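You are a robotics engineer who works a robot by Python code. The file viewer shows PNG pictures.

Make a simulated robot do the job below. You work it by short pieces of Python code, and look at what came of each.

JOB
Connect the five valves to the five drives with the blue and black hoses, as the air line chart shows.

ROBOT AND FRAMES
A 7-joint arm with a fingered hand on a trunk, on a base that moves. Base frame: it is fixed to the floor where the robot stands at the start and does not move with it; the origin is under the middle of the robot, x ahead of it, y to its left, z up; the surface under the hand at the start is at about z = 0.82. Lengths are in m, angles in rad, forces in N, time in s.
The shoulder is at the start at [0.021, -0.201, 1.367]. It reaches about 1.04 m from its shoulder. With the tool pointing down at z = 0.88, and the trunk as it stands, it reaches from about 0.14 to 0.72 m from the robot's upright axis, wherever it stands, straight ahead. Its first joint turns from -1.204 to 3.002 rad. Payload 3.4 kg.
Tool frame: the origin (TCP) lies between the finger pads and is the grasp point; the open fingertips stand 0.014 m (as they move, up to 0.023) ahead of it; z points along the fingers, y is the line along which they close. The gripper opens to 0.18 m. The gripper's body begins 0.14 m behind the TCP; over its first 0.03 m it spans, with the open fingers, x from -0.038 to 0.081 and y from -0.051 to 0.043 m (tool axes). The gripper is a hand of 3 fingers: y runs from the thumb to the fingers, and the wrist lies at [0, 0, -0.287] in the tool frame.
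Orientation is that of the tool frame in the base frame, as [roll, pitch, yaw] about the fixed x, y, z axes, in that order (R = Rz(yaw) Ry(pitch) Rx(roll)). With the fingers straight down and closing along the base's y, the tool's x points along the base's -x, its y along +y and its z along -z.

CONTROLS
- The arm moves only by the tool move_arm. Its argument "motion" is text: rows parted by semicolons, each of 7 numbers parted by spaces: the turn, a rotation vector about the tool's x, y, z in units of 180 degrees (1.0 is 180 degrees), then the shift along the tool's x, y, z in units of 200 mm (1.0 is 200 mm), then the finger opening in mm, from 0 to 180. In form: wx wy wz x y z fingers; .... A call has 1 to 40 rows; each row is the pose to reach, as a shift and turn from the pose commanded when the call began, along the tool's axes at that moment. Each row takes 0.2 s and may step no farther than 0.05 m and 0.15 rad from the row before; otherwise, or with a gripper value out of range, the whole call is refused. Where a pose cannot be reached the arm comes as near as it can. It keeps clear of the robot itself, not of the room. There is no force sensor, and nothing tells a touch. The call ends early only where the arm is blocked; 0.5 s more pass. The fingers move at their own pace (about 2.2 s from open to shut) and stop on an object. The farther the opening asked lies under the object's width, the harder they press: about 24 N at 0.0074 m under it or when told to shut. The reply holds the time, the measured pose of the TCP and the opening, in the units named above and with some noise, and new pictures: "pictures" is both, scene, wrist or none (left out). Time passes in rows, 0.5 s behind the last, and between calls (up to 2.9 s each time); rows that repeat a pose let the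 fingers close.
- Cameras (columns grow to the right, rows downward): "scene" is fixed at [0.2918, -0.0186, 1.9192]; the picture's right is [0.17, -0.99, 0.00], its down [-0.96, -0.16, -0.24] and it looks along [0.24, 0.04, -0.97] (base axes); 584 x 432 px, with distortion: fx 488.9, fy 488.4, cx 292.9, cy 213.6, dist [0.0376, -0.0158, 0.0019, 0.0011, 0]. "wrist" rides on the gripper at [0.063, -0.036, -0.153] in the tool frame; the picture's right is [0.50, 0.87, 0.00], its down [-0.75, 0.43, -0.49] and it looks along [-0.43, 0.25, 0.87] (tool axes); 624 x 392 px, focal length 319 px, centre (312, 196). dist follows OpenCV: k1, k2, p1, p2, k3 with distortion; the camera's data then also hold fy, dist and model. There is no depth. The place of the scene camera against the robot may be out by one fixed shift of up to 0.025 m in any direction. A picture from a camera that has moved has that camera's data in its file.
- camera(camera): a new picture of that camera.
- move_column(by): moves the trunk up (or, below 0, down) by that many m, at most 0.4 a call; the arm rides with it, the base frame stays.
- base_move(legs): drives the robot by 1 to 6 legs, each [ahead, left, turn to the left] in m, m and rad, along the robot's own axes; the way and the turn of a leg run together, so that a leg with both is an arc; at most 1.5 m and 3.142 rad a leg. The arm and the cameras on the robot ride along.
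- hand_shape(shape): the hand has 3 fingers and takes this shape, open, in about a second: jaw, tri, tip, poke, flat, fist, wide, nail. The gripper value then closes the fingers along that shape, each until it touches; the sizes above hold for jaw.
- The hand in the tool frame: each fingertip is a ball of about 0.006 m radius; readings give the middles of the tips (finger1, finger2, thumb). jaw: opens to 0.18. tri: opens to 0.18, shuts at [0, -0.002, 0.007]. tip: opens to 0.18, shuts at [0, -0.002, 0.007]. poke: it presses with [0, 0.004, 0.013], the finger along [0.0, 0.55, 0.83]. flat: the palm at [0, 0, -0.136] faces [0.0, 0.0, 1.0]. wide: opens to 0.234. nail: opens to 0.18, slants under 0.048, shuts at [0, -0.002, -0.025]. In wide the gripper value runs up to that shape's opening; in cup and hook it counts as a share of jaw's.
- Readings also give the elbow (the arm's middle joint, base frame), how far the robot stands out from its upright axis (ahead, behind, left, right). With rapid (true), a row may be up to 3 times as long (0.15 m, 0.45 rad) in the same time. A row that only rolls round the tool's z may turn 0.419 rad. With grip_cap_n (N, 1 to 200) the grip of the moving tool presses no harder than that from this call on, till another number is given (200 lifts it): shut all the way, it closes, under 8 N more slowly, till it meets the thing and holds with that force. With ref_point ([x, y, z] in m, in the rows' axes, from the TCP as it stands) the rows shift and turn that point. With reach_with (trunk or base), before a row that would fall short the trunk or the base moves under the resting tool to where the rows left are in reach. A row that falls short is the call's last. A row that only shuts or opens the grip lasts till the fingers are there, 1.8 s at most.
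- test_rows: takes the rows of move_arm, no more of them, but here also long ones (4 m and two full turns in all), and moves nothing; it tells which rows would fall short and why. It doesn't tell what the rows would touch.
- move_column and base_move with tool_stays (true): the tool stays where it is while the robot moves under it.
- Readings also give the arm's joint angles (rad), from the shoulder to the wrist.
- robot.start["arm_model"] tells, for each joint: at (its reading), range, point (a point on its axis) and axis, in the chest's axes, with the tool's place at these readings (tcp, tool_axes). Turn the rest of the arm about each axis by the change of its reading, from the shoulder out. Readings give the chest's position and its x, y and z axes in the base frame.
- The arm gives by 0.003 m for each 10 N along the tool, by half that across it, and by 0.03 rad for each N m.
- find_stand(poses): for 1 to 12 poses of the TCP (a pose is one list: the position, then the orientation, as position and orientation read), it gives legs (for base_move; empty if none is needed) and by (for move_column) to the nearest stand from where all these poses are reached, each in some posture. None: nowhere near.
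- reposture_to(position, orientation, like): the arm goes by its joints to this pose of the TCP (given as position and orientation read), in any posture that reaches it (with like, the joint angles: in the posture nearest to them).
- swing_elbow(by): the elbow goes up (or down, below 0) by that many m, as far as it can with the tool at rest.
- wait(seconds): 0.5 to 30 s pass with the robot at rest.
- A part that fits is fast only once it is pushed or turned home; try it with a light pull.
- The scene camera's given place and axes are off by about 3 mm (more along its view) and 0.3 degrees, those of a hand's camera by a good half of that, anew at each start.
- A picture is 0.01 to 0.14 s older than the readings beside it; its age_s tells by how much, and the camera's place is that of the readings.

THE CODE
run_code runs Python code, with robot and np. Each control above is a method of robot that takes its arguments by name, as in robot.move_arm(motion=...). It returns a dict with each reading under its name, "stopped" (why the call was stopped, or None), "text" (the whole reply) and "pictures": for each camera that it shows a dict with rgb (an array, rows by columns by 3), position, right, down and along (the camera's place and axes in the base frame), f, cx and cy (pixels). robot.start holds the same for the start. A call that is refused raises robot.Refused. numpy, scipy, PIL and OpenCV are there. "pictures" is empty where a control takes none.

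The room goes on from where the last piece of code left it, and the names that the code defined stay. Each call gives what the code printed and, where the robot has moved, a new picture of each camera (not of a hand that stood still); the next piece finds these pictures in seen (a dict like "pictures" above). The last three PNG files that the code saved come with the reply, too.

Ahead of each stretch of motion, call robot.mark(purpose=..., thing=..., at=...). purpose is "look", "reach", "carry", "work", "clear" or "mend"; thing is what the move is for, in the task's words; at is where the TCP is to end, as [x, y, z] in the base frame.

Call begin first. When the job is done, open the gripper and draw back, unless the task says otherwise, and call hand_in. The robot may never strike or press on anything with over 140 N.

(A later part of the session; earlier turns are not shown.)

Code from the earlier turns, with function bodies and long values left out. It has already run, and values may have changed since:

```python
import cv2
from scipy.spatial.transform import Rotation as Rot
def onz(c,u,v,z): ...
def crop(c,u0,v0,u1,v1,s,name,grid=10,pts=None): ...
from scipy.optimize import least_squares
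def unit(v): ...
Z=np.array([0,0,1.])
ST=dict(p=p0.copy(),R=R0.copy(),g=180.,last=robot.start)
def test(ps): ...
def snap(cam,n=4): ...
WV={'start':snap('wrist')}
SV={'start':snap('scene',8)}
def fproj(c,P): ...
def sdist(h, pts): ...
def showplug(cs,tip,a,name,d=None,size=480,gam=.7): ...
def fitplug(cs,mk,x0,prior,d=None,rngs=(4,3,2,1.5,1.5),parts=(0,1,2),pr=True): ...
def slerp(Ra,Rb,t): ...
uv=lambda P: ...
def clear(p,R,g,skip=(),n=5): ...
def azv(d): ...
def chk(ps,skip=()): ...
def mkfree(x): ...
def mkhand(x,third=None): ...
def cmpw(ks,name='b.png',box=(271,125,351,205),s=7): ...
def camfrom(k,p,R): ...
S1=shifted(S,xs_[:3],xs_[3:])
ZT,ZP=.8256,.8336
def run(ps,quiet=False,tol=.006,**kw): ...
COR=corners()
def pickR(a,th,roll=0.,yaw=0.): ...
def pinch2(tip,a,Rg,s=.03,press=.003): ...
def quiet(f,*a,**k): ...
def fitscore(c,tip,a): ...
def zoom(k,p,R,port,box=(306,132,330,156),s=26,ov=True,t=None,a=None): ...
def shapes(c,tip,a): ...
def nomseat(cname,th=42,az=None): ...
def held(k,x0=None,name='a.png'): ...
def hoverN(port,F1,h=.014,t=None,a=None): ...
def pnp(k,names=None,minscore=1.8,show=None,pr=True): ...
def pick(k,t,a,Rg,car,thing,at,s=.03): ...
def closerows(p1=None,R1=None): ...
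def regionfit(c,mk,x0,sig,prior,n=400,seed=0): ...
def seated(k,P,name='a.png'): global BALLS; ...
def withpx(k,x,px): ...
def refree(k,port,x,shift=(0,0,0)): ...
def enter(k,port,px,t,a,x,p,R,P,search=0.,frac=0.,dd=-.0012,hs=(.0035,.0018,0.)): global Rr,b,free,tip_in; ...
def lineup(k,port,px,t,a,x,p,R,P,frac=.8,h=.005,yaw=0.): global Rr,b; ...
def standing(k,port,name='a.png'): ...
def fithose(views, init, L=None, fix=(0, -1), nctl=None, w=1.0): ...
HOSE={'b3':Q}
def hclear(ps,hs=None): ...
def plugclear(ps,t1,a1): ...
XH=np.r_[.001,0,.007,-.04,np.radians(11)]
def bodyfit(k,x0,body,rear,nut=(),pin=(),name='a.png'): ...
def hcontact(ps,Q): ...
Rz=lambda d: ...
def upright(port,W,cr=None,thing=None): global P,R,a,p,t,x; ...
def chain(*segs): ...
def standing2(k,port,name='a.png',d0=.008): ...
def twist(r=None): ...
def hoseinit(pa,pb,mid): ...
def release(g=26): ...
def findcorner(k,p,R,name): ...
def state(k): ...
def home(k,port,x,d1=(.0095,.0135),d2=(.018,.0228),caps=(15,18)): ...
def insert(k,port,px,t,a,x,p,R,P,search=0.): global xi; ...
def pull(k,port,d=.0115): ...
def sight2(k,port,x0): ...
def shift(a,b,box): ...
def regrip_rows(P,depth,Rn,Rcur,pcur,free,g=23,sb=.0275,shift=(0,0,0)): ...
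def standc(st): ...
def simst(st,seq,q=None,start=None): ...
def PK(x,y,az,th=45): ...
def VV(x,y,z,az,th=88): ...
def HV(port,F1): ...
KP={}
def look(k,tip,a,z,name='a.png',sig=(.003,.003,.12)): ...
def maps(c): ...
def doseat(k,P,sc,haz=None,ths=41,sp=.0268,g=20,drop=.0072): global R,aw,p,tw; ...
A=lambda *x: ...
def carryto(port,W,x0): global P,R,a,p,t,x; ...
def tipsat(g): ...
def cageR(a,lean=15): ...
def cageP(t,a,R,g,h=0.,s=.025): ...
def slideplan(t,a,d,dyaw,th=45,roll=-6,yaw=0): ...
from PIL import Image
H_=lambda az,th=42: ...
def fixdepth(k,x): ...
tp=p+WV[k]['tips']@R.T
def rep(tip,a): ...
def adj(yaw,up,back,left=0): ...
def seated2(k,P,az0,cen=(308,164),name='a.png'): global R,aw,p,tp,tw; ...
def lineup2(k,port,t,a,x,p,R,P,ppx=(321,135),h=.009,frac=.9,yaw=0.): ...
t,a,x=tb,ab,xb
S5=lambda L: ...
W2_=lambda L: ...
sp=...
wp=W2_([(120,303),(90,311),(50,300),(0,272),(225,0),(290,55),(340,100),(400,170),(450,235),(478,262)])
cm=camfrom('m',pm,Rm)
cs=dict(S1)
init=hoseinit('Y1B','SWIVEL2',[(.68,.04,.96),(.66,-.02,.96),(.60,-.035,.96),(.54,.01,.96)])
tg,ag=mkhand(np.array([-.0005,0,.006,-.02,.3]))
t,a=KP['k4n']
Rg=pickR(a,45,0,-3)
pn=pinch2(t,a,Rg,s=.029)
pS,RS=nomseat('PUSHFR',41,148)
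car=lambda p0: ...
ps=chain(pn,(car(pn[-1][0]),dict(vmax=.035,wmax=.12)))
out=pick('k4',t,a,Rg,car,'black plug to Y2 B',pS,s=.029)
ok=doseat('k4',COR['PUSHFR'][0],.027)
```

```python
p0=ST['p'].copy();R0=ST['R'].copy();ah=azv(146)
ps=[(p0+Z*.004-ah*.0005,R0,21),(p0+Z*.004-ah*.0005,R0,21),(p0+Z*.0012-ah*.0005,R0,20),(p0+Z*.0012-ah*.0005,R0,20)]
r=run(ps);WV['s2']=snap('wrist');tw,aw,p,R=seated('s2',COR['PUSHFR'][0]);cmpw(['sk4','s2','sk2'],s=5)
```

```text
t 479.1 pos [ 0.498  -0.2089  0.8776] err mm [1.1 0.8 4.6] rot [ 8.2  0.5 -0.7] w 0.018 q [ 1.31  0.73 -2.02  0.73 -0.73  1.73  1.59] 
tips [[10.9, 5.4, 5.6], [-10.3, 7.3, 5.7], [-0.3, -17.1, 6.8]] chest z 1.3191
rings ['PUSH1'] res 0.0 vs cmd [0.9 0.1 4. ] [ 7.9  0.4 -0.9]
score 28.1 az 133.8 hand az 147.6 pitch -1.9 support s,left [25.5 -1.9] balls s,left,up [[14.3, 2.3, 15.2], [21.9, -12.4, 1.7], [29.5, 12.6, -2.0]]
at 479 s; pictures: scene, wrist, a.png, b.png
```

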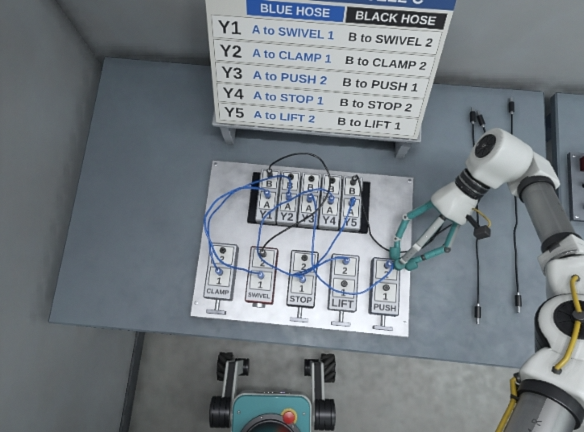

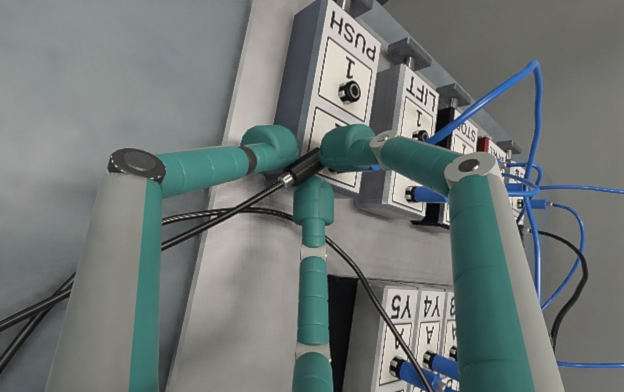

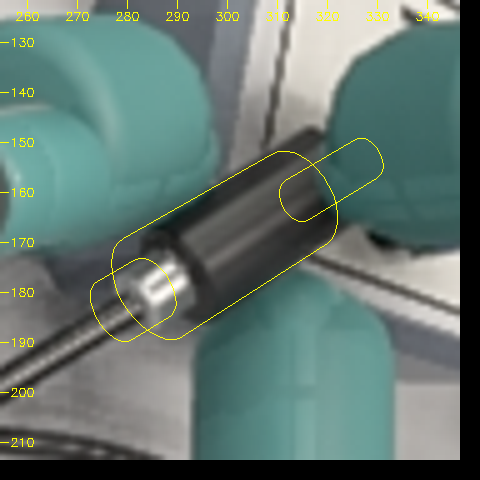

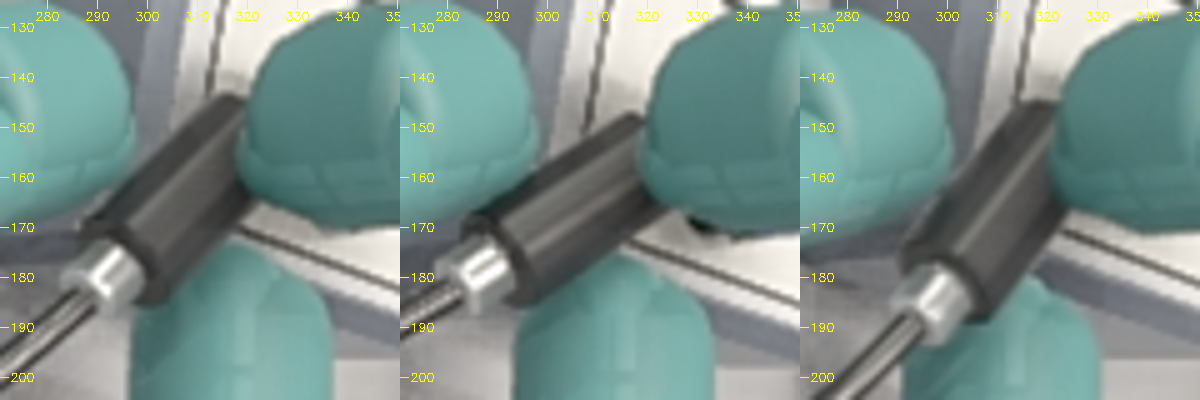

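```python
P=COR['PUSHFR'][0];seated2('s2',P,134,cen=(305,168))
print('balls uv rel corner',np.round((uv(tp)-uv(P))*1e3,1))
for k_ in('sk4','sk2'):
    p_,R_,_=pnp(k_,minscore=1.5);print(k_,np.round((uv(p_+WV[k_]['tips']@R_.T)-uv(P))*1e3,1))
im=zoom('s2',p,R,'PUSH2',box=(270,115,370,215),s=9)
c=camfrom('s2',p,R);eu=azv(4.03);ev=azv(94.03)
q=fproj(c,np.array([P-eu*.05,P,P+ev*.05]));cv2.polylines(im,[np.round((q-[270,115]+.5)*9).astype(np.int32)],False,(255,255,0),1)
Image.fromarray(im).save('b.png')
```

```text
rings ['PUSH1'] res 0.0 vs cmd [0.9 0.1 4. ] [ 7.9  0.4 -0.9]
edges [[0, 56, 28]] rms 0.49
score 30.1 hand az 147.6
az 131.5 pitch -11.7 support s,left,up [23.3 -2.1 -6.9] balls [[16.0, 2.6, 15.6], [20.6, -12.4, 1.2], [28.5, 12.2, -4.0]]
balls uv rel corner [[-10.8   6.4  20.5]
 [  5.6   9.6   7.3]
 [ -8.7 -12.3   3.8]]
rings ['PUSH1'] res 0.1 vs cmd [ 2.2 -0.2  2.5] [ 6.7 -2.1 -1.6]
sk4 [[-10.    6.4  17.8]
 [  5.5  10.2   6.7]
 [ -7.8 -12.4   1.1]]
rings ['PUSH1'] res 0.1 vs cmd [2.7 0.4 3. ] [2.4 0.6 2.5]
sk2 [[-11.    8.4  16.2]
 [  5.7  11.7   0.9]
 [ -6.9  -9.2   1.3]]
at 479 s; pictures: a.png, b.png
```

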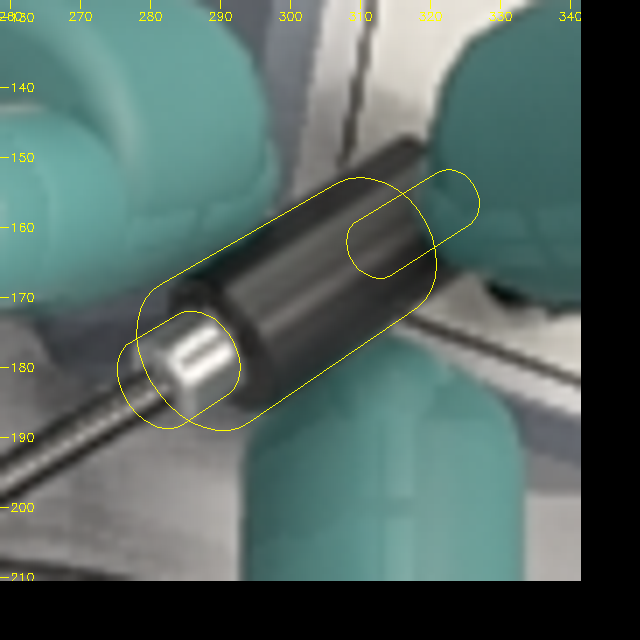

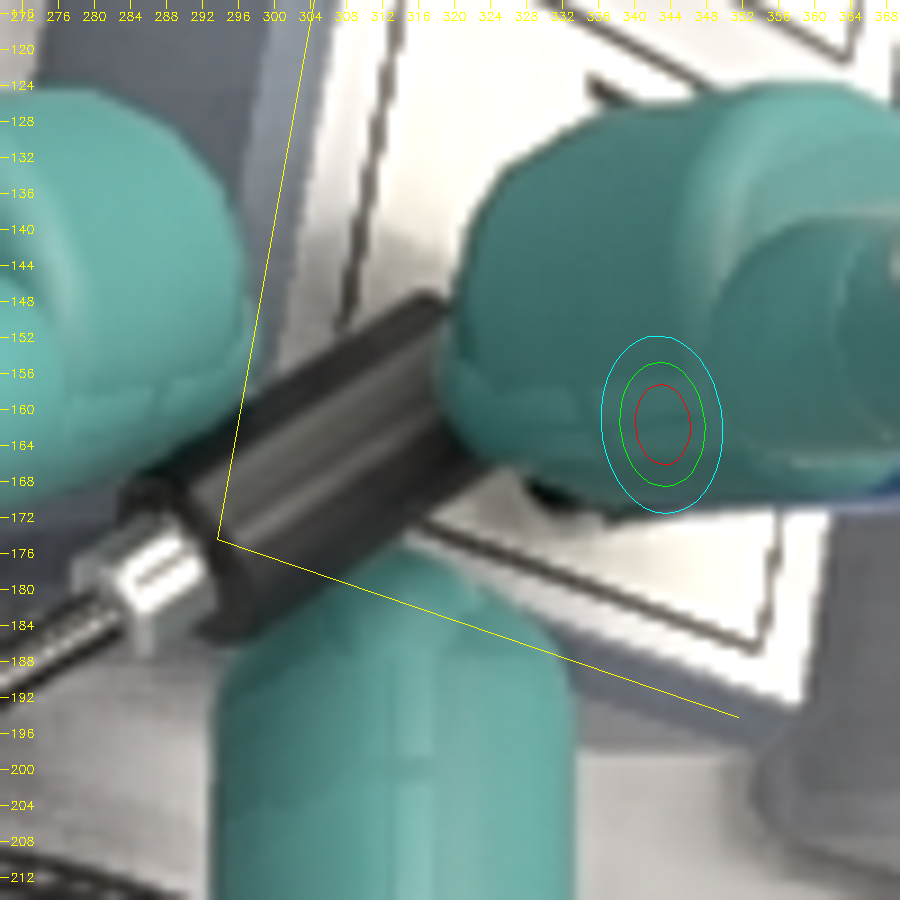

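```python
def worldfit(k,p,R,zc,az0,body,rear,nut=(),pin=(),sp=.05,name='a.png'):
    c=camfrom(k,p,R);q=onz(c,*np.mean(rear,0),zc)+azv(az0)*.012;x0=np.r_[q[:2],np.radians(az0),zc,0]
    def f(x):
        H=shapes(c,*mkfree(x));return np.concatenate([[(x[3]-zc)/.0005,x[4]/sp]]+[sdist(h,np.array(q,float))/.5 for h,q in zip(H,(pin,body,nut,rear)) if len(q)])
    s=least_squares(f,x0,loss='soft_l1',x_scale=[.001,.001,.03,.001,.03]);tip,a=mkfree(s.x);print('rms',np.sqrt(np.mean(s.fun**2)).round(2));showplug([c],tip,a,name,size=640);return tip,a
Z9=lambda L:[(270+X/9-.5,115+Y/9-.5) for X,Y in L]
tw,aw=worldfit('s2',p,R,P[2]+.0059,134,Z9([(250,390),(340,335),(425,290),(445,300),(480,485),(400,540),(300,610)]),Z9([(120,500),(150,468),(200,510),(245,580),(240,640),(205,635)]),Z9([(75,570),(145,652),(170,515)]));rep(tw,aw)
```

```text
rms 1.04
az 137.9 pitch 7.0 support s,left,up [31.2 -1.7 -5.2] balls [[16.6, 1.7, 13.7], [27.2, -12.4, 1.7], [33.5, 13.1, -1.1]]
at 479 s; pictures: a.png
```

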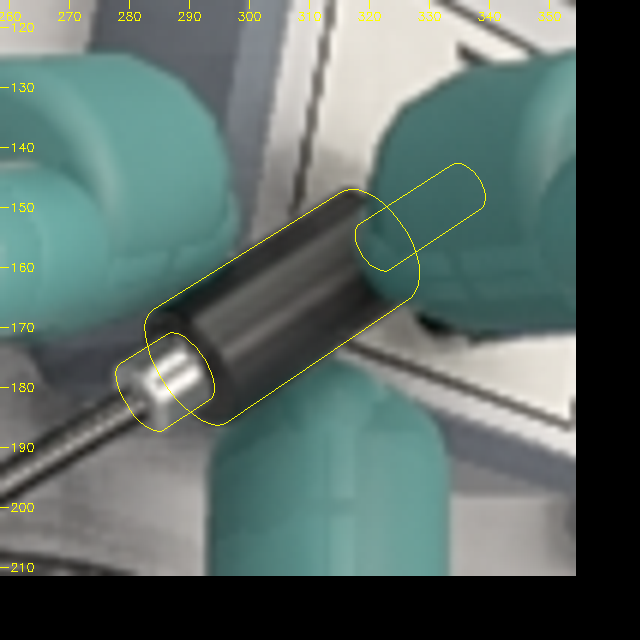

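```python
p0=ST['p'].copy();R0=ST['R'].copy();ah=azv(137);f1=tp[2]*.68+tp[1]*.32-p
ps=[adj(-4,.004,0)+(21,),adj(-10,.004,0,-.0003)+(21,),adj(-11,.0015,0,-.0003)+(20,),adj(-11,-.0005,0,-.0003)+(20,),adj(-11,-.0005,0,-.0003)+(20,)]
r=run(ps);WV['s3']=snap('wrist');tw,aw,p,R=seated('s3',P);tp=p+WV['s3']['tips']@R.T;print('balls uv rel corner',np.round((uv(tp)-uv(P))*1e3,1));cmpw(['s2','s3','sk2'],s=5)
```

```text
t 480.4 pos [ 0.499  -0.2093  0.8742] err mm [1.  0.9 1.7] rot [1.4 2.1 2. ] w 0.0203 q [ 1.29  0.83 -1.98  0.85 -0.68  1.61  1.73] 
tips [[9.9, 6.3, 6.1], [-13.6, 7.7, 3.7], [0.4, -10.5, 5.9]] chest z 1.3189
rings ['PUSH1'] res 0.1 vs cmd [0.6 0.1 1.2] [2.4 2.6 1.1]
score 29.9 az 123.9 hand az 137.1 pitch -0.4 support s,left [24.3  2.1] balls s,left,up [[13.0, 4.4, 11.0], [24.3, -11.5, -2.4], [25.9, 11.5, -1.5]]
balls uv rel corner [[-7.7  8.7 16.6]
 [11.8  6.8  3.3]
 [-7.4 -6.1  4.2]]
at 480 s; pictures: scene, wrist, a.png, b.png
```

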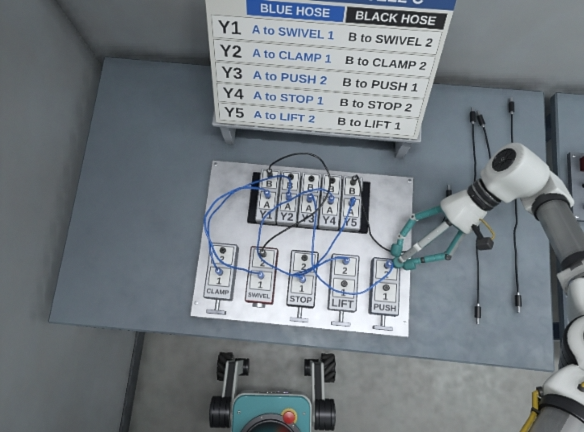

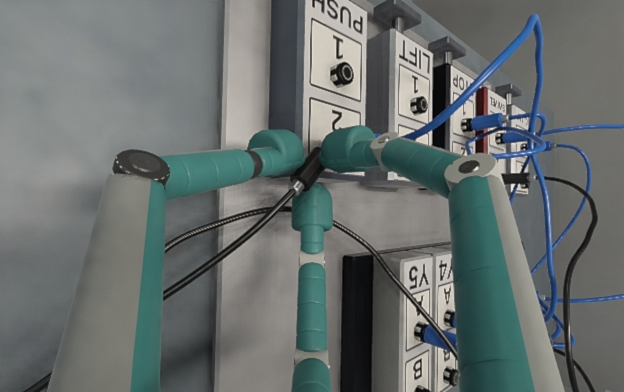

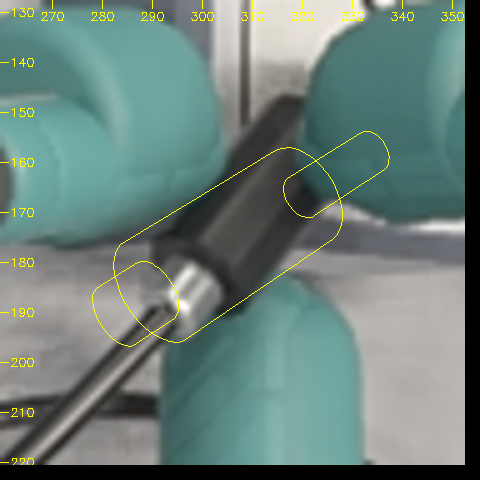

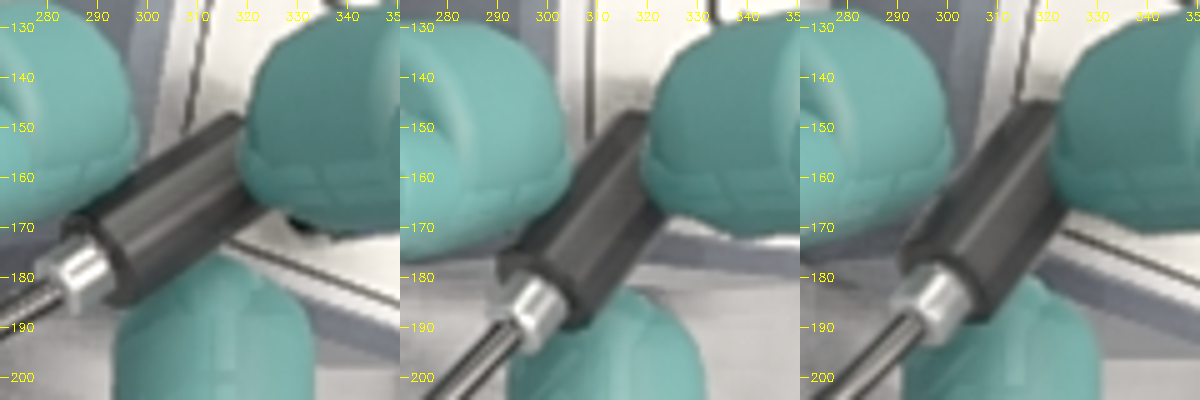

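```python
Z5=lambda L,x0:[(270+(X-x0)/5-.5,124+Y/5-.5) for X,Y in L]
def seated3(k,P,name='a.png',zc=.0057):
    global tp,tw,aw,p,R
    p,R,obs=pnp(k,minscore=1.5);c=camfrom(k,p,R);tp=p+WV[k]['tips']@R.T;haz=np.arctan2(R[1,2],R[0,2]);zc=P[2]+zc;mk=lambda x:mkfree(np.r_[x[:3],zc,x[3]]);res=[]
    for cen in((306,166),(310,162),(308,170)):
        for da in(-.12,0,.12):
            q=onz(c,*cen,zc);x,s=regionfit(c,mk,np.r_[q[:2],haz+da,0],(.0012,.0012,.05,.04),lambda x:np.array([x[3]/.05]),n=160);x,E=fitplug([c],mk,x,lambda y:(y-x)/[.002,.002,.1,.05],rngs=(1.5,));res.append((fitscore(c,*mk(x)),s,x))
    res.sort(key=lambda e:-e[0]);print([(round(e[0]),round(e[1])) for e in res]);tw,aw=mk(res[0][2]);rep(tw,aw);showplug([c],tw,aw,name,size=560)
    l=unit(np.cross(Z,aw));n=np.cross(aw,l);print('natural at g14',np.round([[(tw-q)@aw*1e3,(q-tw)@l*1e3,(q-tw)@n*1e3] for q in p+tipsat(14)@R.T],1).tolist())
seated3('sk2',P,'c.png');seated3('s3',P)
```

```text
rings ['PUSH1'] res 0.1 vs cmd [2.7 0.4 3. ] [2.4 0.6 2.5]
edges [[0, 34, 18]] rms 0.76
edges [[0, 48, 17]] rms 0.66
edges [[3, 37, 28]] rms 0.55
edges [[0, 39, 21]] rms 0.63
edges [[0, 45, 31]] rms 0.53
edges [[3, 41, 30]] rms 0.57
edges [[0, 47, 17]] rms 0.65
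edges [[0, 45, 17]] rms 0.53
edges [[0, 48, 30]] rms 0.42
[(54, 27), (49, 28), (44, 28), (40, 24), (38, 25), (31, 20), (31, 23), (30, 24), (25, 21)]
az 156.7 pitch 4.8 support s,left,up [31.1  1.2 -5.2] balls [[16.1, -1.2, 9.8], [30.7, -11.8, -4.3], [29.1, 12.5, -4.1]]
natural at g14 [[16.5, -1.4, 9.1], [32.0, -10.7, -4.4], [28.6, 11.6, -4.8]]
rings ['PUSH1'] res 0.1 vs cmd [0.6 0.1 1.2] [2.4 2.6 1.1]
edges [[0, 37, 19]] rms 0.75
edges [[0, 45, 25]] rms 0.53
edges [[0, 33, 28]] rms 0.53
edges [[0, 48, 22]] rms 0.49
edges [[0, 42, 26]] rms 0.37
edges [[0, 30, 28]] rms 0.56
edges [[0, 43, 21]] rms 0.63
edges [[0, 46, 23]] rms 0.72
edges [[0, 43, 22]] rms 0.66
[(55, 27), (54, 29), (46, 14), (40, 25), (33, 31), (33, 26), (31, 28), (30, 31), (26, 24)]
az 141.1 pitch 1.4 support s,left,up [29.7  1.4 -5.6] balls [[17.7, 0.3, 10.7], [33.6, -11.6, -2.2], [28.3, 10.9, -1.5]]
natural at g14 [[16.2, 0.7, 11.0], [30.1, -9.6, -3.4], [28.4, 12.8, -3.4]]
at 480 s; pictures: c.png, a.png
```

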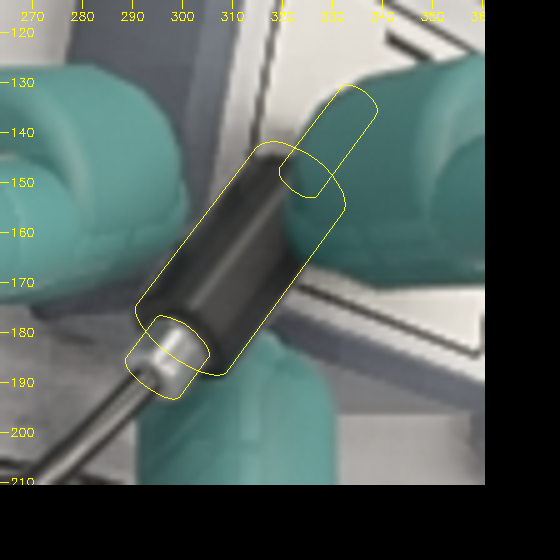

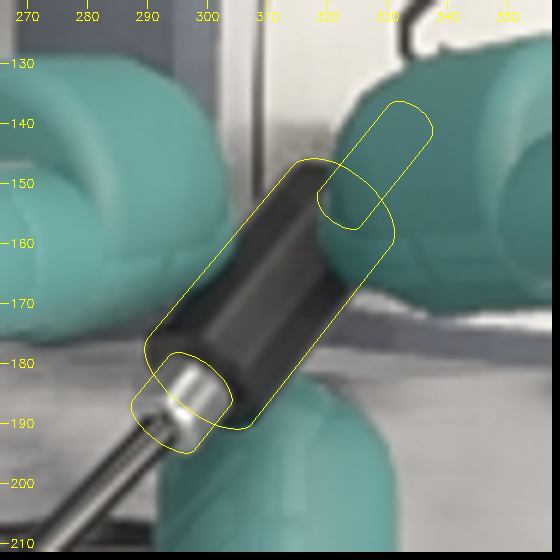

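```python
p0=ST['p'].copy();R0=ST['R'].copy();ah=azv(139);lf=np.cross(Z,ah)
ps=[(p0+Z*.0012-ah*.0015+lf*.0003,R0,20),(p0+Z*.001-ah*.003+lf*.0005,R0,20),(p0+Z*.001-ah*.003+lf*.0005,R0,23),(p0-Z*.0022-ah*.004+lf*.0005,R0,23),(p0-Z*.0022-ah*.004+lf*.0005,R0,23)]
r=run(ps);WV['s4']=snap('wrist');quiet_=quiet
seated3('s4',P);print('balls uv rel corner',np.round((uv(tp)-uv(P))*1e3,1));cmpw(['s3','s4','sk2'],s=5)
```

```text
t 481.8 pos [ 0.5019 -0.2123  0.8718] err mm [1.2 0.9 1.5] rot [1.4 2.1 2. ] w 0.0245 q [ 1.28  0.82 -1.98  0.82 -0.68  1.62  1.72] 
tips [[16.1, 9.8, 6.9], [-16.6, 8.8, 7.1], [-0.2, -16.4, 7.8]] chest z 1.3188
rings ['PUSH1'] res 0.0 vs cmd [ 1.3 -0.4  1. ] [1.4 2.1 1.5]
edges [[1, 35, 21]] rms 0.59
edges [[5, 38, 20]] rms 0.69
edges [[2, 46, 24]] rms 0.6
edges [[1, 50, 22]] rms 0.56
edges [[7, 47, 24]] rms 0.7
edges [[11, 40, 22]] rms 0.7
edges [[0, 49, 25]] rms 0.65
edges [[2, 35, 22]] rms 0.75
edges [[11, 46, 26]] rms 0.75
[(44, 19), (43, 22), (40, 26), (38, 24), (37, 22), (36, 22), (30, 6), (25, 23), (24, 22)]
az 139.6 pitch -1.4 support s,left,up [22.9 -1.6 -5.7] balls [[11.5, -2.2, 13.7], [30.4, -16.7, -8.7], [27.4, 13.2, -7.8]]
natural at g14 [[15.1, -1.5, 9.1], [28.0, -12.2, -6.0], [27.0, 10.3, -5.9]]
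balls uv rel corner [[ -8.2   8.7  19.1]
 [ 15.9   5.5  -2.9]
 [ -7.2 -13.8  -2.1]]
at 482 s; pictures: scene, wrist, a.png, b.png
```

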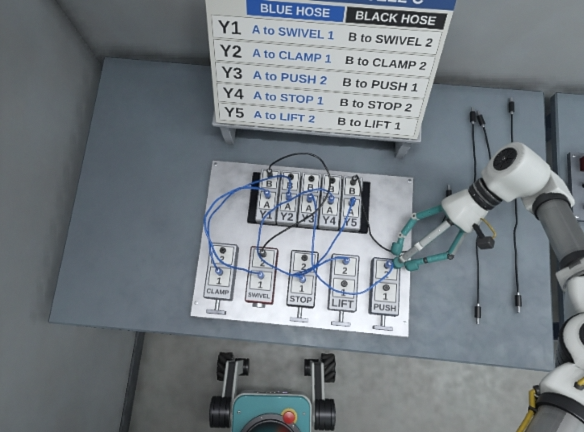

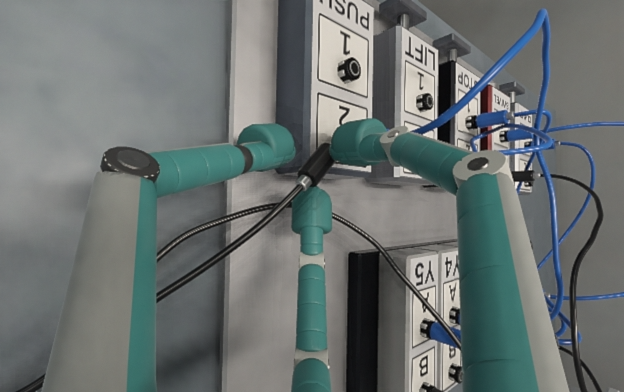

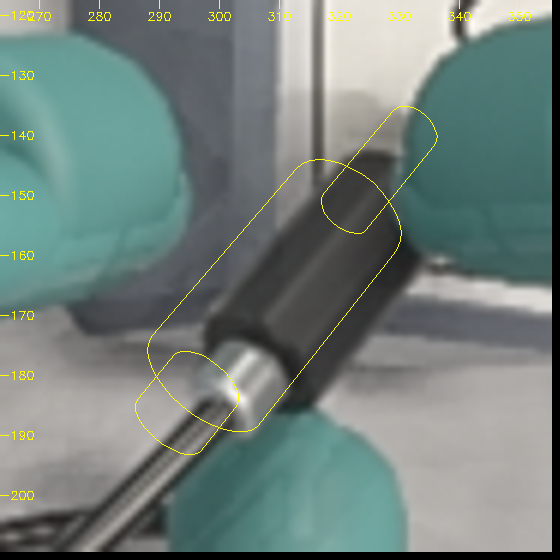

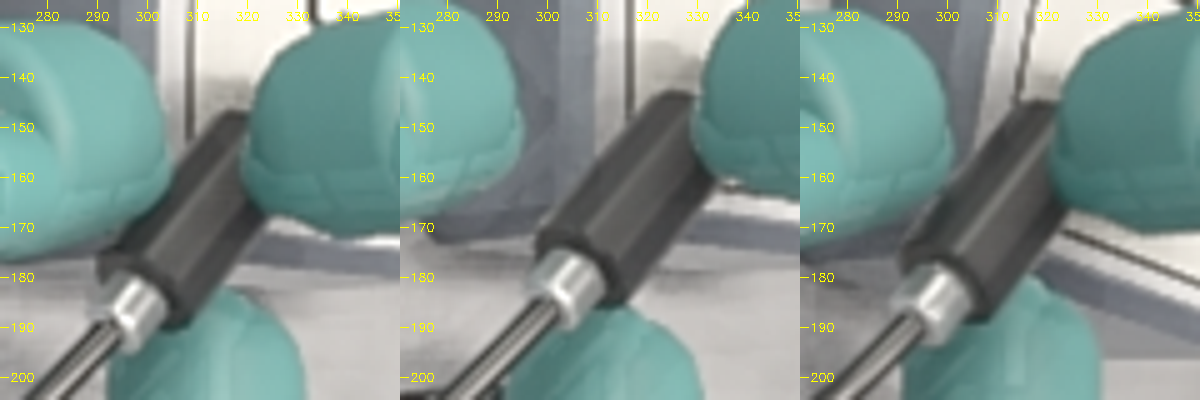

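```python
p0=ST['p'].copy();R0=ST['R'].copy()
cr=closerows(p0+ah*.0008-lf*.0012,R0)[1:4]
r=run(cr,grip_cap_n=12);WV['c']=snap('wrist',4);tg,ag,xg,im=held('c',XH+[0,0,0,0,.1]);print(np.round(xg,4));cmpw(['s4','c'],s=6)
for F1 in(148,152,156,160,246,252):
    ph,Ri=hoverN('Y2B',F1,.012,tg,ag);pe=ph-Z*.026
    print(F1,[c_ for c_ in clear(pe,Ri,10,skip=('fY2B','valves'),n=3)],[(h[0],float(h[1]),h[3]) for h in hclear([(pe,Ri,10)]) if h[1]<6])
```

```text
t 482.9 pos [ 0.5015 -0.2106  0.8739] err mm [ 0.6  1.2 -0.4] rot [1.4 2.1 2. ] w 0.0134 q [ 1.29  0.83 -1.98  0.83 -0.68  1.62  1.73] 
tips [[12.3, 7.1, 6.2], [-6.7, 3.7, 6.4], [-0.4, -9.0, 5.6]] chest z 1.3188
c n [3, 33, 37, 16] res [0.01, -0.06, 0.09, -0.06] rms 0.48 tip [12.5  6.2 30.8] a [0.344 0.199 0.918] th 23.4 ball [10.1, 10.0, 9.9] s [22.4, 29.4, 30.5]
score 31.2 tip px [330.4 138.4]
[0.0032 0.0009 0.006  0.0003 0.4088]
148 [(0.1, 'plugY1A', 'F1.1.3'), (14.7, 'plugY2A', 'F1.0.8'), (20.6, 'fY1A', 'F1.1.0')] [('b1', 1.1, 'F1.1.7'), ('k2', 3.9, 'F2.1.3')]
152 [(2.9, 'plugY1A', 'F1.1.5'), (12.1, 'plugY2A', 'F1.0.8'), (19.9, 'fY2A', 'F1.0.7')] [('b1', 5.4, 'F1.1.7'), ('k2', 2.9, 'F2.1.3')]
156 [(5.8, 'plugY1A', 'F1.1.5'), (9.2, 'plugY2A', 'F1.1.0'), (18.5, 'fY2A', 'F1.0.7')] [('k2', 1.7, 'F2.1.3')]
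160 [(6.3, 'plugY2A', 'F1.1.0'), (9.1, 'plugY1A', 'F1.1.5'), (17.1, 'plugY1B', 'F2.0.8')] [('k2', 0.4, 'F2.1.3')]
246 [(7.6, 'plugY3A', 'F1.1.5'), (16.4, 'chart', 'T.1.7'), (17.3, 'plugY1B', 'F2.0.7')] [('b3', -2.0, 'F1.2.2'), ('b2', -0.9, 'F2.0.3'), ('k2', -1.7, 'T.1.5')]
252 [(13.1, 'plugY3A', 'F1.1.5'), (14.8, 'chart', 'T.1.7'), (15.7, 'fY3B', 'F1.0.7')] [('b3', 4.3, 'F1.2.2'), ('b2', 1.0, 'F2.0.3'), ('k2', -1.5, 'F1.2.2')]
at 483 s; pictures: scene, wrist, a.png, b.png
```

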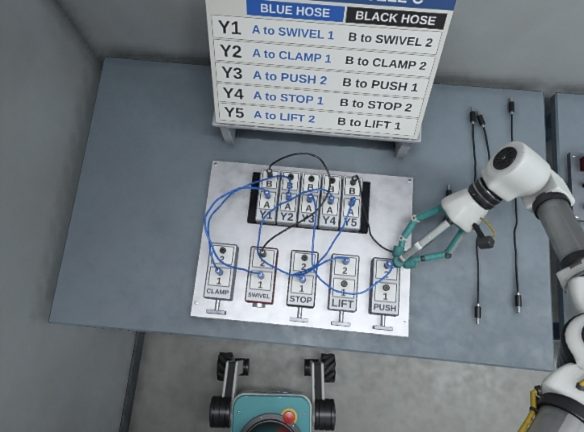

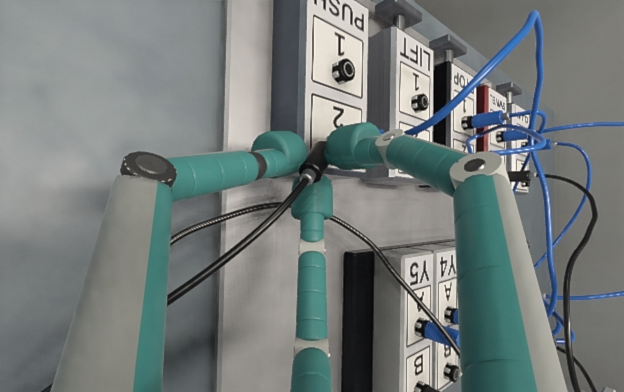

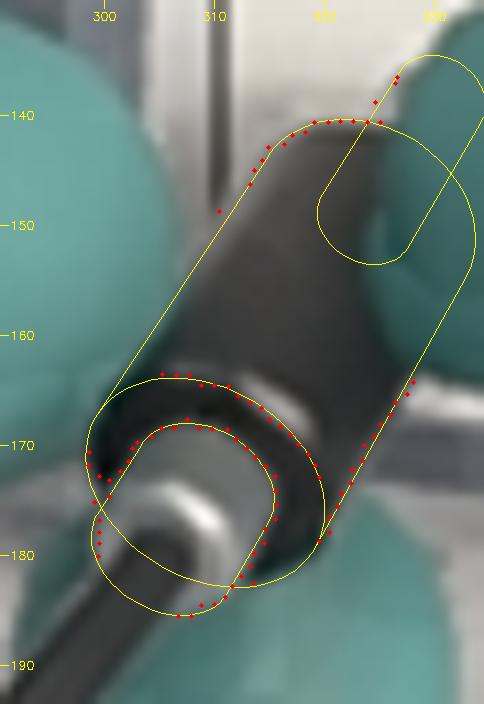

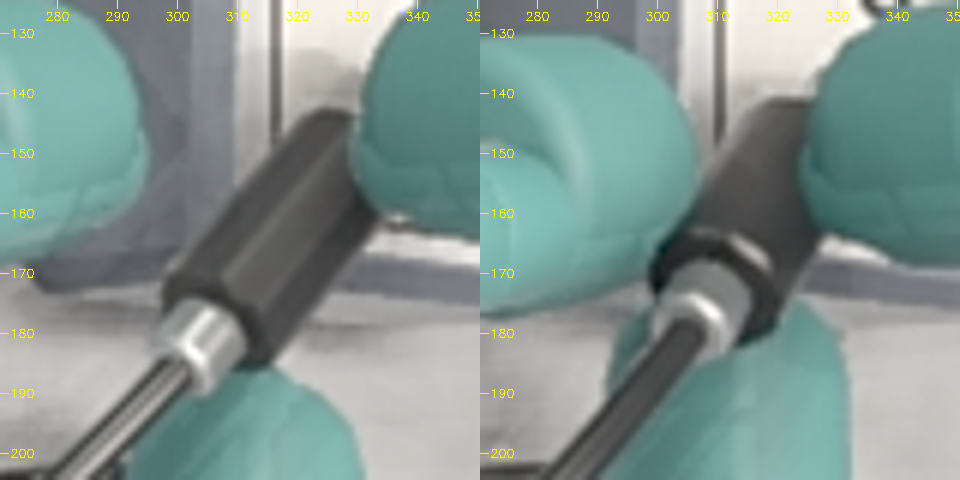

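```python
SV['c']=snap('scene',4) if False else robot.camera(camera='scene')['pictures']['scene']
crop(SV['c'],380,80,560,330,4,'s.png')
for q in[(483,114),(485,128),(473,109),(474,124),(449,187),(448,202)]: print(q,onz(S1,*q,ZT))
```

```text
(483, 114) [ 0.8852 -0.3723  0.8256]
(485, 128) [ 0.8499 -0.3794  0.8256]
(473, 109) [ 0.8945 -0.3481  0.8256]
(474, 124) [ 0.8561 -0.3533  0.8256]
(449, 187) [ 0.6906 -0.3089  0.8256]
(448, 202) [ 0.6545 -0.3096  0.8256]
at 483 s; pictures: s.png
```

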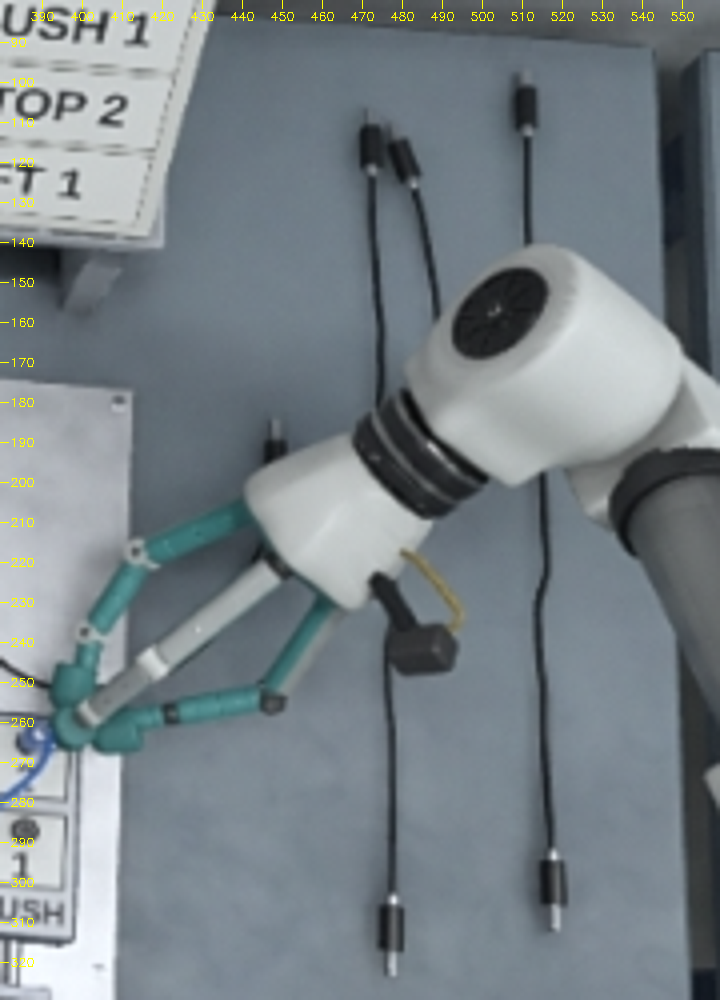

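```python
tg,ag=mkhand(np.array([.001,0,.006,-.01,.35]))
ph,Ri=hoverN('Y2B',157,.016,tg,ag);p0=ST['p'].copy();R0=ST['R'].copy()
W=[(p0+[.003,-.003,.025],R0,0),(np.array([.495,-.19,.96]),slerp(R0,Ri,.2),0),(np.array([.468,-.115,1.012]),slerp(R0,Ri,.4),0),(np.array([.448,-.042,1.018]),slerp(R0,Ri,.55),0),(np.array([.53,.005,1.03]),slerp(R0,Ri,.8),0),(np.array([.625,.04,1.015]),slerp(R0,Ri,.97),0),(ph+[.004,-.004,.04],Ri,0),(ph,Ri,0)]
ps=chain((W,dict(vmax=.035,wmax=.12)));print(len(ps),test(ps)[:40],chk(ps[1:]),hclear(ps));print([float(np.round((q+R_@tg)[2],3)) for q,R_,g in ps])
T_=np.array([q+R_@tg for q,R_,g in ps])
for k_,Q in HOSE.items():
    D=np.linalg.norm(T_[:,None]-Q[None],axis=2);print(k_,round(D.min()*1e3),np.unravel_index(D.argmin(),D.shape)[0],end='; ')
print(np.round(ph,3))
```

```text
18 every row is in reach
fingertips at the  (15.2, 'plugPUSH2', 'F1.0.0', 0) [('b3', np.float64(29.7), 17, 'F1.1.0', [0.581, 0.041, 0.915]), ('b2', np.float64(-5.4), 17, 'F1.0.3', [0.628, 0.058, 0.924]), ('b1', np.float64(22.6), 17, 'F1.1.5', [0.584, 0.104, 0.941]), ('b4', np.float64(14.1), 1, 'F1.0.0', [0.479, -0.184, 0.914]), ('b5', np.float64(60.6), 4, 'F2.0.0', [0.476, -0.099, 0.93]), ('k2', np.float64(-5.9), 17, 'F2.0.7', [0.656, 0.071, 0.944])]
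[0.877, 0.905, 0.93, 0.95, 0.966, 0.981, 0.987, 0.989, 0.99, 0.993, 0.996, 0.994, 0.989, 0.982, 0.962, 0.931, 0.906, 0.894]
b3 53 12; b2 17 16; b1 67 17; b4 5 1; b5 52 4; k2 28 15; [0.64  0.052 0.927]
at 483 s; pictures: scene, wrist
```

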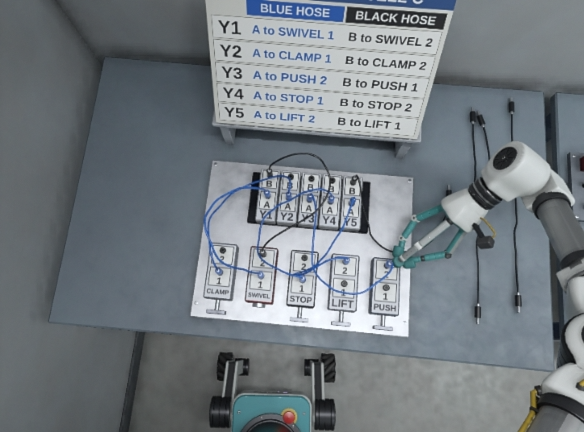

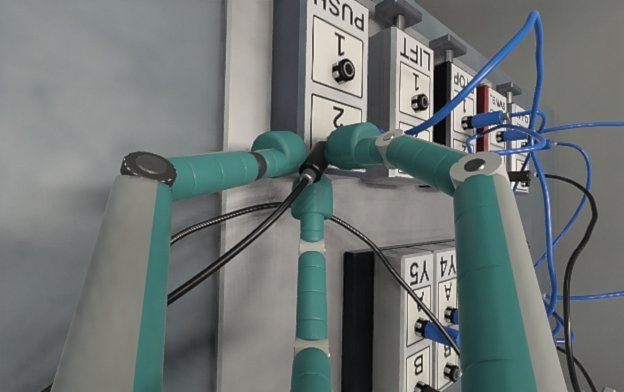

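```python
off=azv(-20)*.007;ph,Ri=hoverN('Y2B',157,.014,tg,ag);ph=ph+off
W=[(p0+[.007,-.007,.025],R0,0),(np.array([.505,-.205,.965]),slerp(R0,Ri,.15),0),(np.array([.468,-.115,1.014]),slerp(R0,Ri,.38),0),(np.array([.444,-.04,1.018]),slerp(R0,Ri,.55),0),(np.array([.53,.005,1.03]),slerp(R0,Ri,.8),0),(np.array([.628,.038,1.018]),slerp(R0,Ri,.97),0),(ph+[.001,-.002,.045],Ri,0),(ph,Ri,0)]
ps=chain((W,dict(vmax=.035,wmax=.12)));T_=np.array([q+R_@tg for q,R_,g in ps])
for k_,Q in HOSE.items():
    D=np.linalg.norm(T_[:,None]-Q[None],axis=2);print(k_,round(D.min()*1e3),np.unravel_index(D.argmin(),D.shape)[0],end='; ')
robot.mark(purpose='carry',thing='black plug to Y2 B',at=ph.tolist())
carryto('Y2B',W,np.array([.001,0,.006,-.01,.35]))
SV['h']=robot.camera(camera='scene')['pictures']['scene'];crop(SV['h'],340,80,560,330,4,'s.png')
```

```text
b3 52 13; b2 22 16; b1 73 17; b4 12 1; b5 56 5; k2 27 16; 19 every row is in reach
 (16.1, 'PUSH', 'T.0.0', 0)
t 487.3 pos [0.6455 0.0493 0.9269] err mm [-0.6 -0.4  1.5] rot [1.6 2.  0.4] w 0.0116 q [ 1.73  0.26 -2.1   1.29 -1.66  1.13  2.68] 
tips [[11.5, 7.8, 5.8], [-6.7, 3.2, 6.4], [-0.4, -8.3, 6.4]] chest z 1.3168
h n [9, 33, 37, 7] res [0.01, 0.04, 0.11, 0.03] rms 0.38 tip [ 7.2  5.  32.7] a [0.139 0.134 0.981] th 10.8 ball [10.2, 10.3, 10.3] s [25.4, 28.0, 28.6]
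score 30.7 tip px [324.  143.4]
rings ['Y3B', 'Y4B'] res 0.1 vs cmd [-0.7 -1.3  1.3] [2.4 0.9 0.3]
ring points 15 port shift mm [-0.05  0.18]
tip-port [ 8.1 -3.1 14.5] axis [ 0.169 -0.008 -0.986] port px [341.3 127.1]
at 487 s; pictures: scene, wrist, a.png, s.png
```

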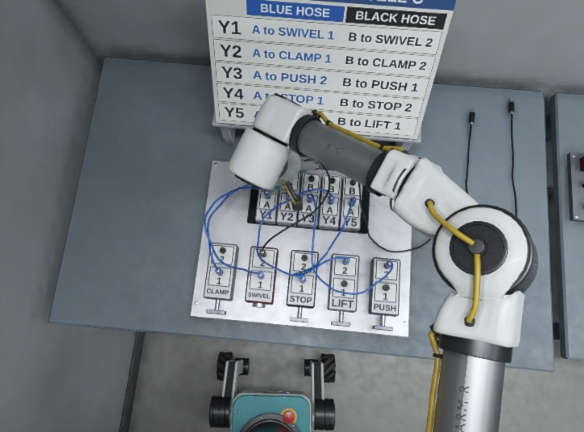

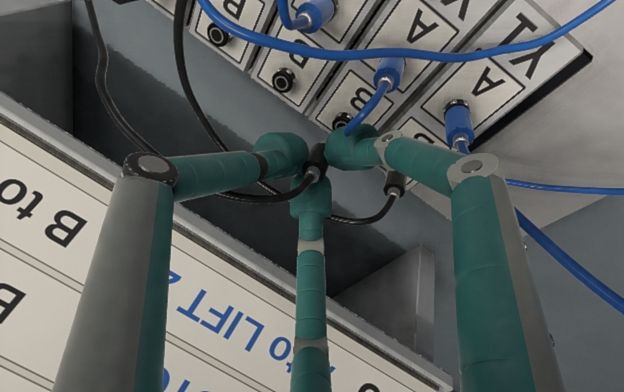

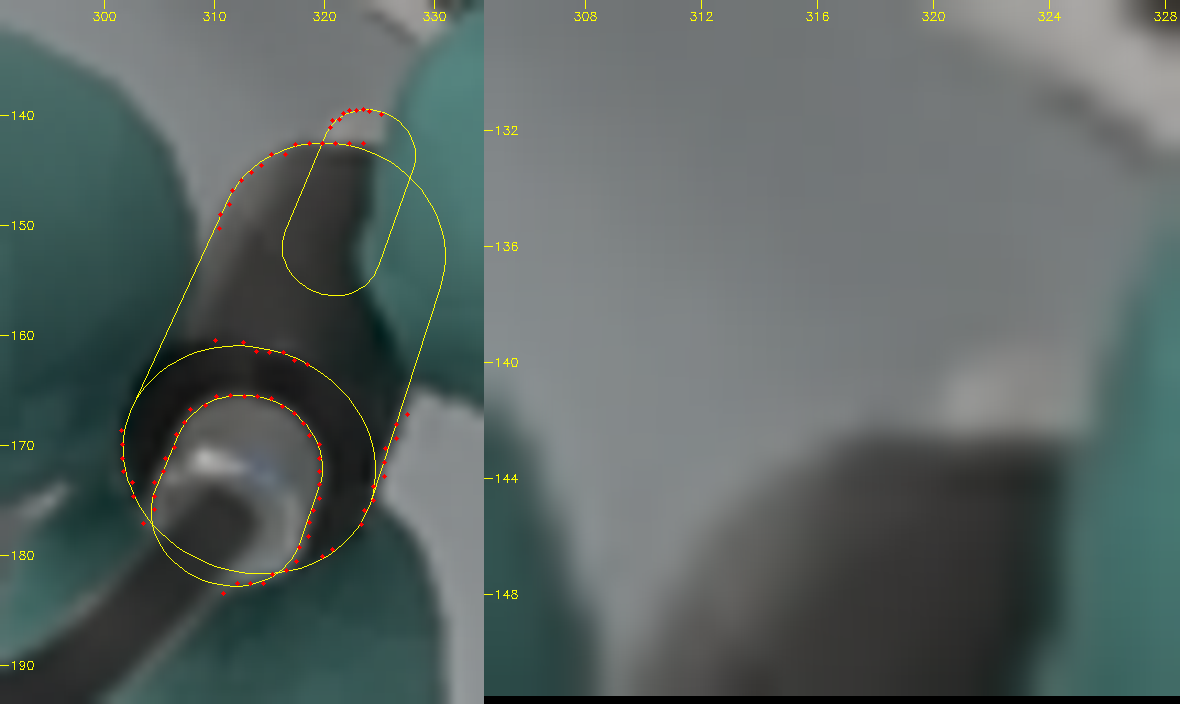

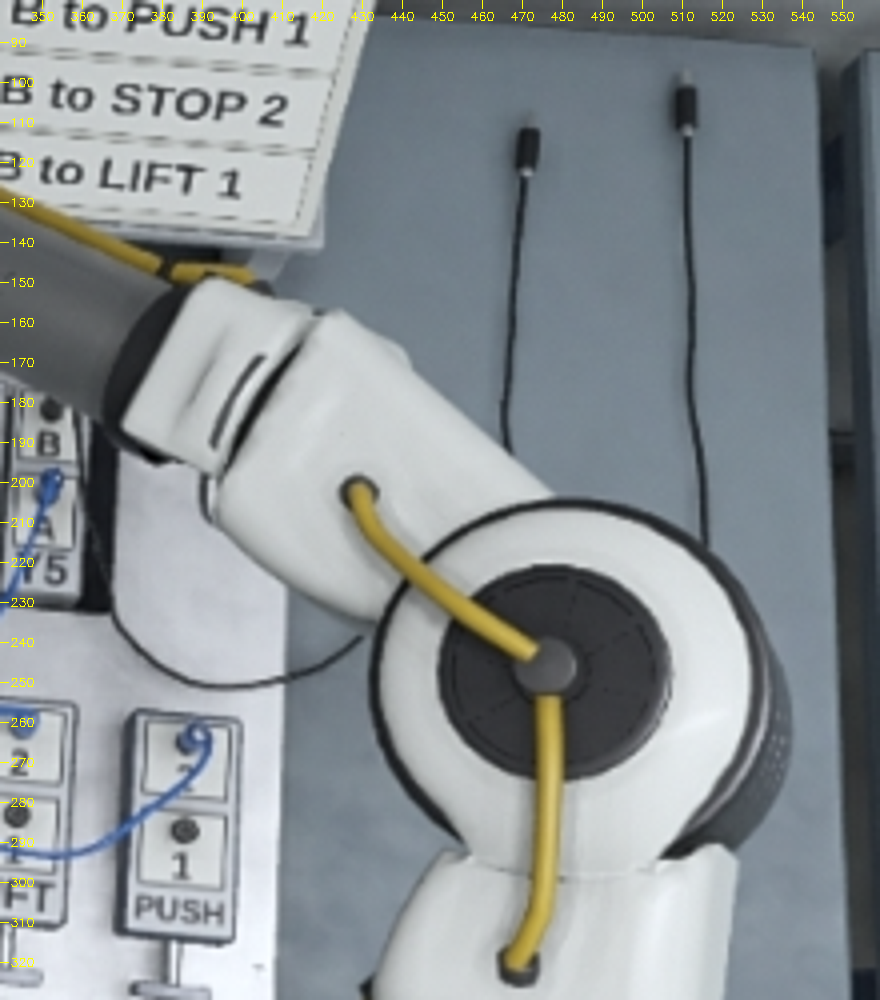

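```python
dR=Rot.from_rotvec(np.cross(R@a,-Z)*.85).as_matrix();Rn=dR@R;pe=P-Rn@t-Z*.016;print(clear(pe,Rn,10,skip=('fY2B','valves'),n=4))
px=np.array([324.0,143.4])
if clear(pe,Rn,10,skip=('fY2B','valves'),n=1)[0][0]>3:
    t,a,x,p,R,P=lineup('h2','Y2B',px,t,a,x,p,R,P,frac=.85,h=.006)
```

```text
[(8.5, 'plugY2A', 'F1.1.0'), (11.6, 'plugY1A', 'F1.1.3'), (20.4, 'chart', 'F2.1.8'), (21.8, 'fY2A', 'F1.0.7')]
t 488.4 pos [0.6403 0.0518 0.9178] err mm [-0.3  0.   1.9] rot [ 1.  -4.2 -0.4] w 0.0116 q [ 1.67  0.25 -2.05  1.16 -1.53  1.2   2.5 ] 
tips [[11.5, 7.8, 5.8], [-6.7, 3.2, 6.4], [-0.4, -8.3, 6.4]] chest z 1.3168
h2 n [12, 21, 18, 12] res [0.15, -0.18, 0.05, 0.11] rms 0.69 tip [10.1  3.1 30.5] a [0.262 0.075 0.962] th 15.4 ball [10.1, 10.1, 10.2] s [23.0, 27.6, 26.8]
score 27.9 tip px [324.  139.3]
rings ['Y3B', 'Y4B'] res 0.1 vs cmd [-0.3 -1.2  1.8] [ 2.1 -3.1 -0.9]
ring points 0
tip-port [-4.8 -2.4  7.3] axis [-0.087 -0.075 -0.993] port px [324.4 142.2]
at 489 s; pictures: scene, wrist, a.png
```

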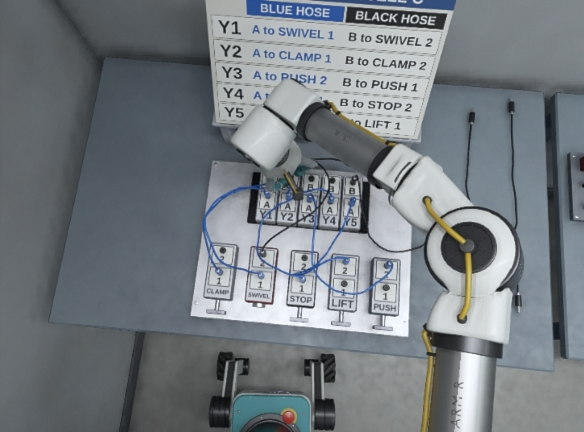

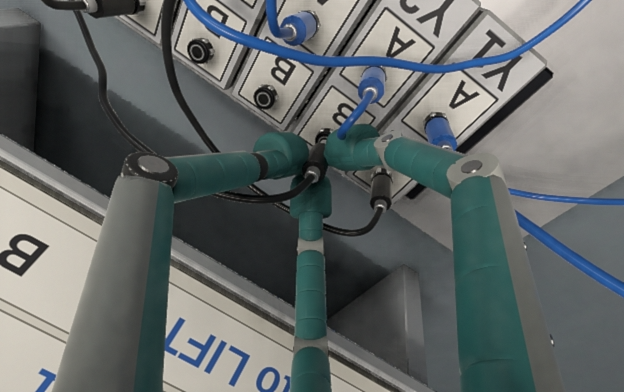

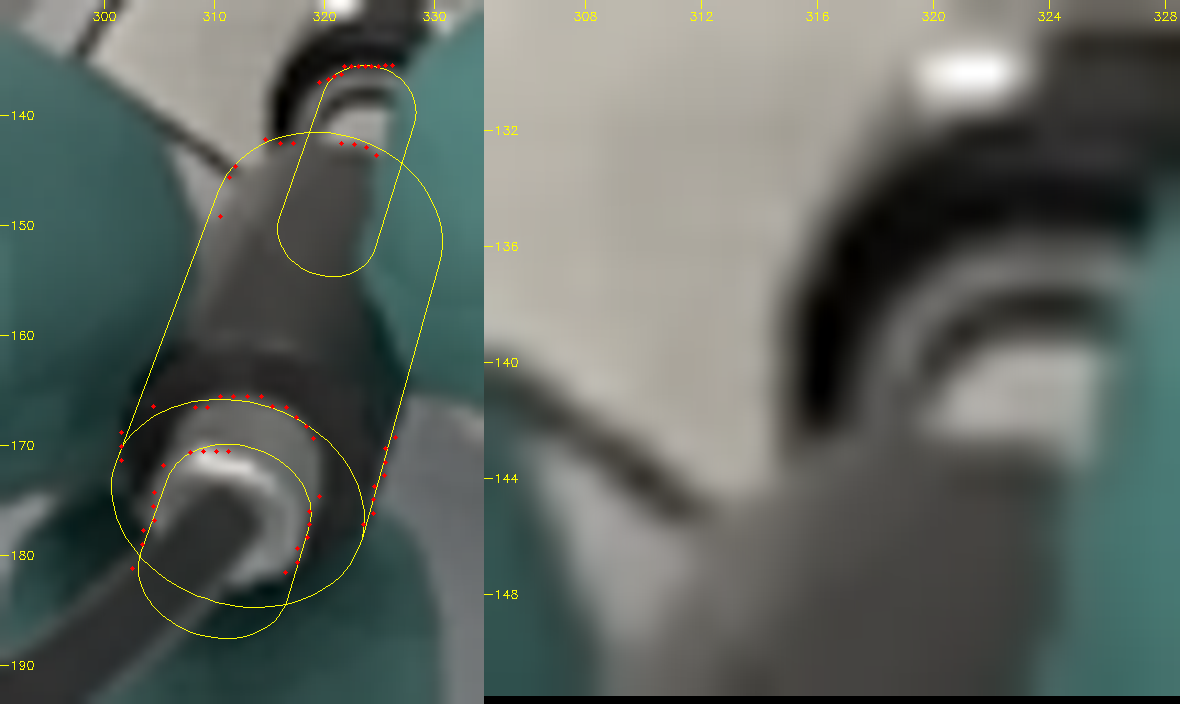

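```python
Image.fromarray(np.hstack([crop(np.clip((WV[k_]['f32']/255)**.7*290,0,255).astype(np.uint8),305,80,425,215,5,None) for k_ in('h','h2')])).save('b.png')
t,a,x=withpx('h2',np.array([.0035,.0014,.0062,.047,.188]),px);print(np.round(R@a,3),np.round((p+R@t-P)*1e3,1))
```

```text
h2 n [10, 26, 38, 12] res [0.07, 0.12, 0.11, -0.11] rms 0.41 tip [ 7.3  4.9 32.6] a [0.142 0.131 0.981] th 10.9 ball [10.2, 10.3, 10.3] s [25.3, 27.9, 28.5]
[ 0.028 -0.005 -1.   ] [-1.8 -0.5  5.5]
at 489 s; pictures: b.png
```

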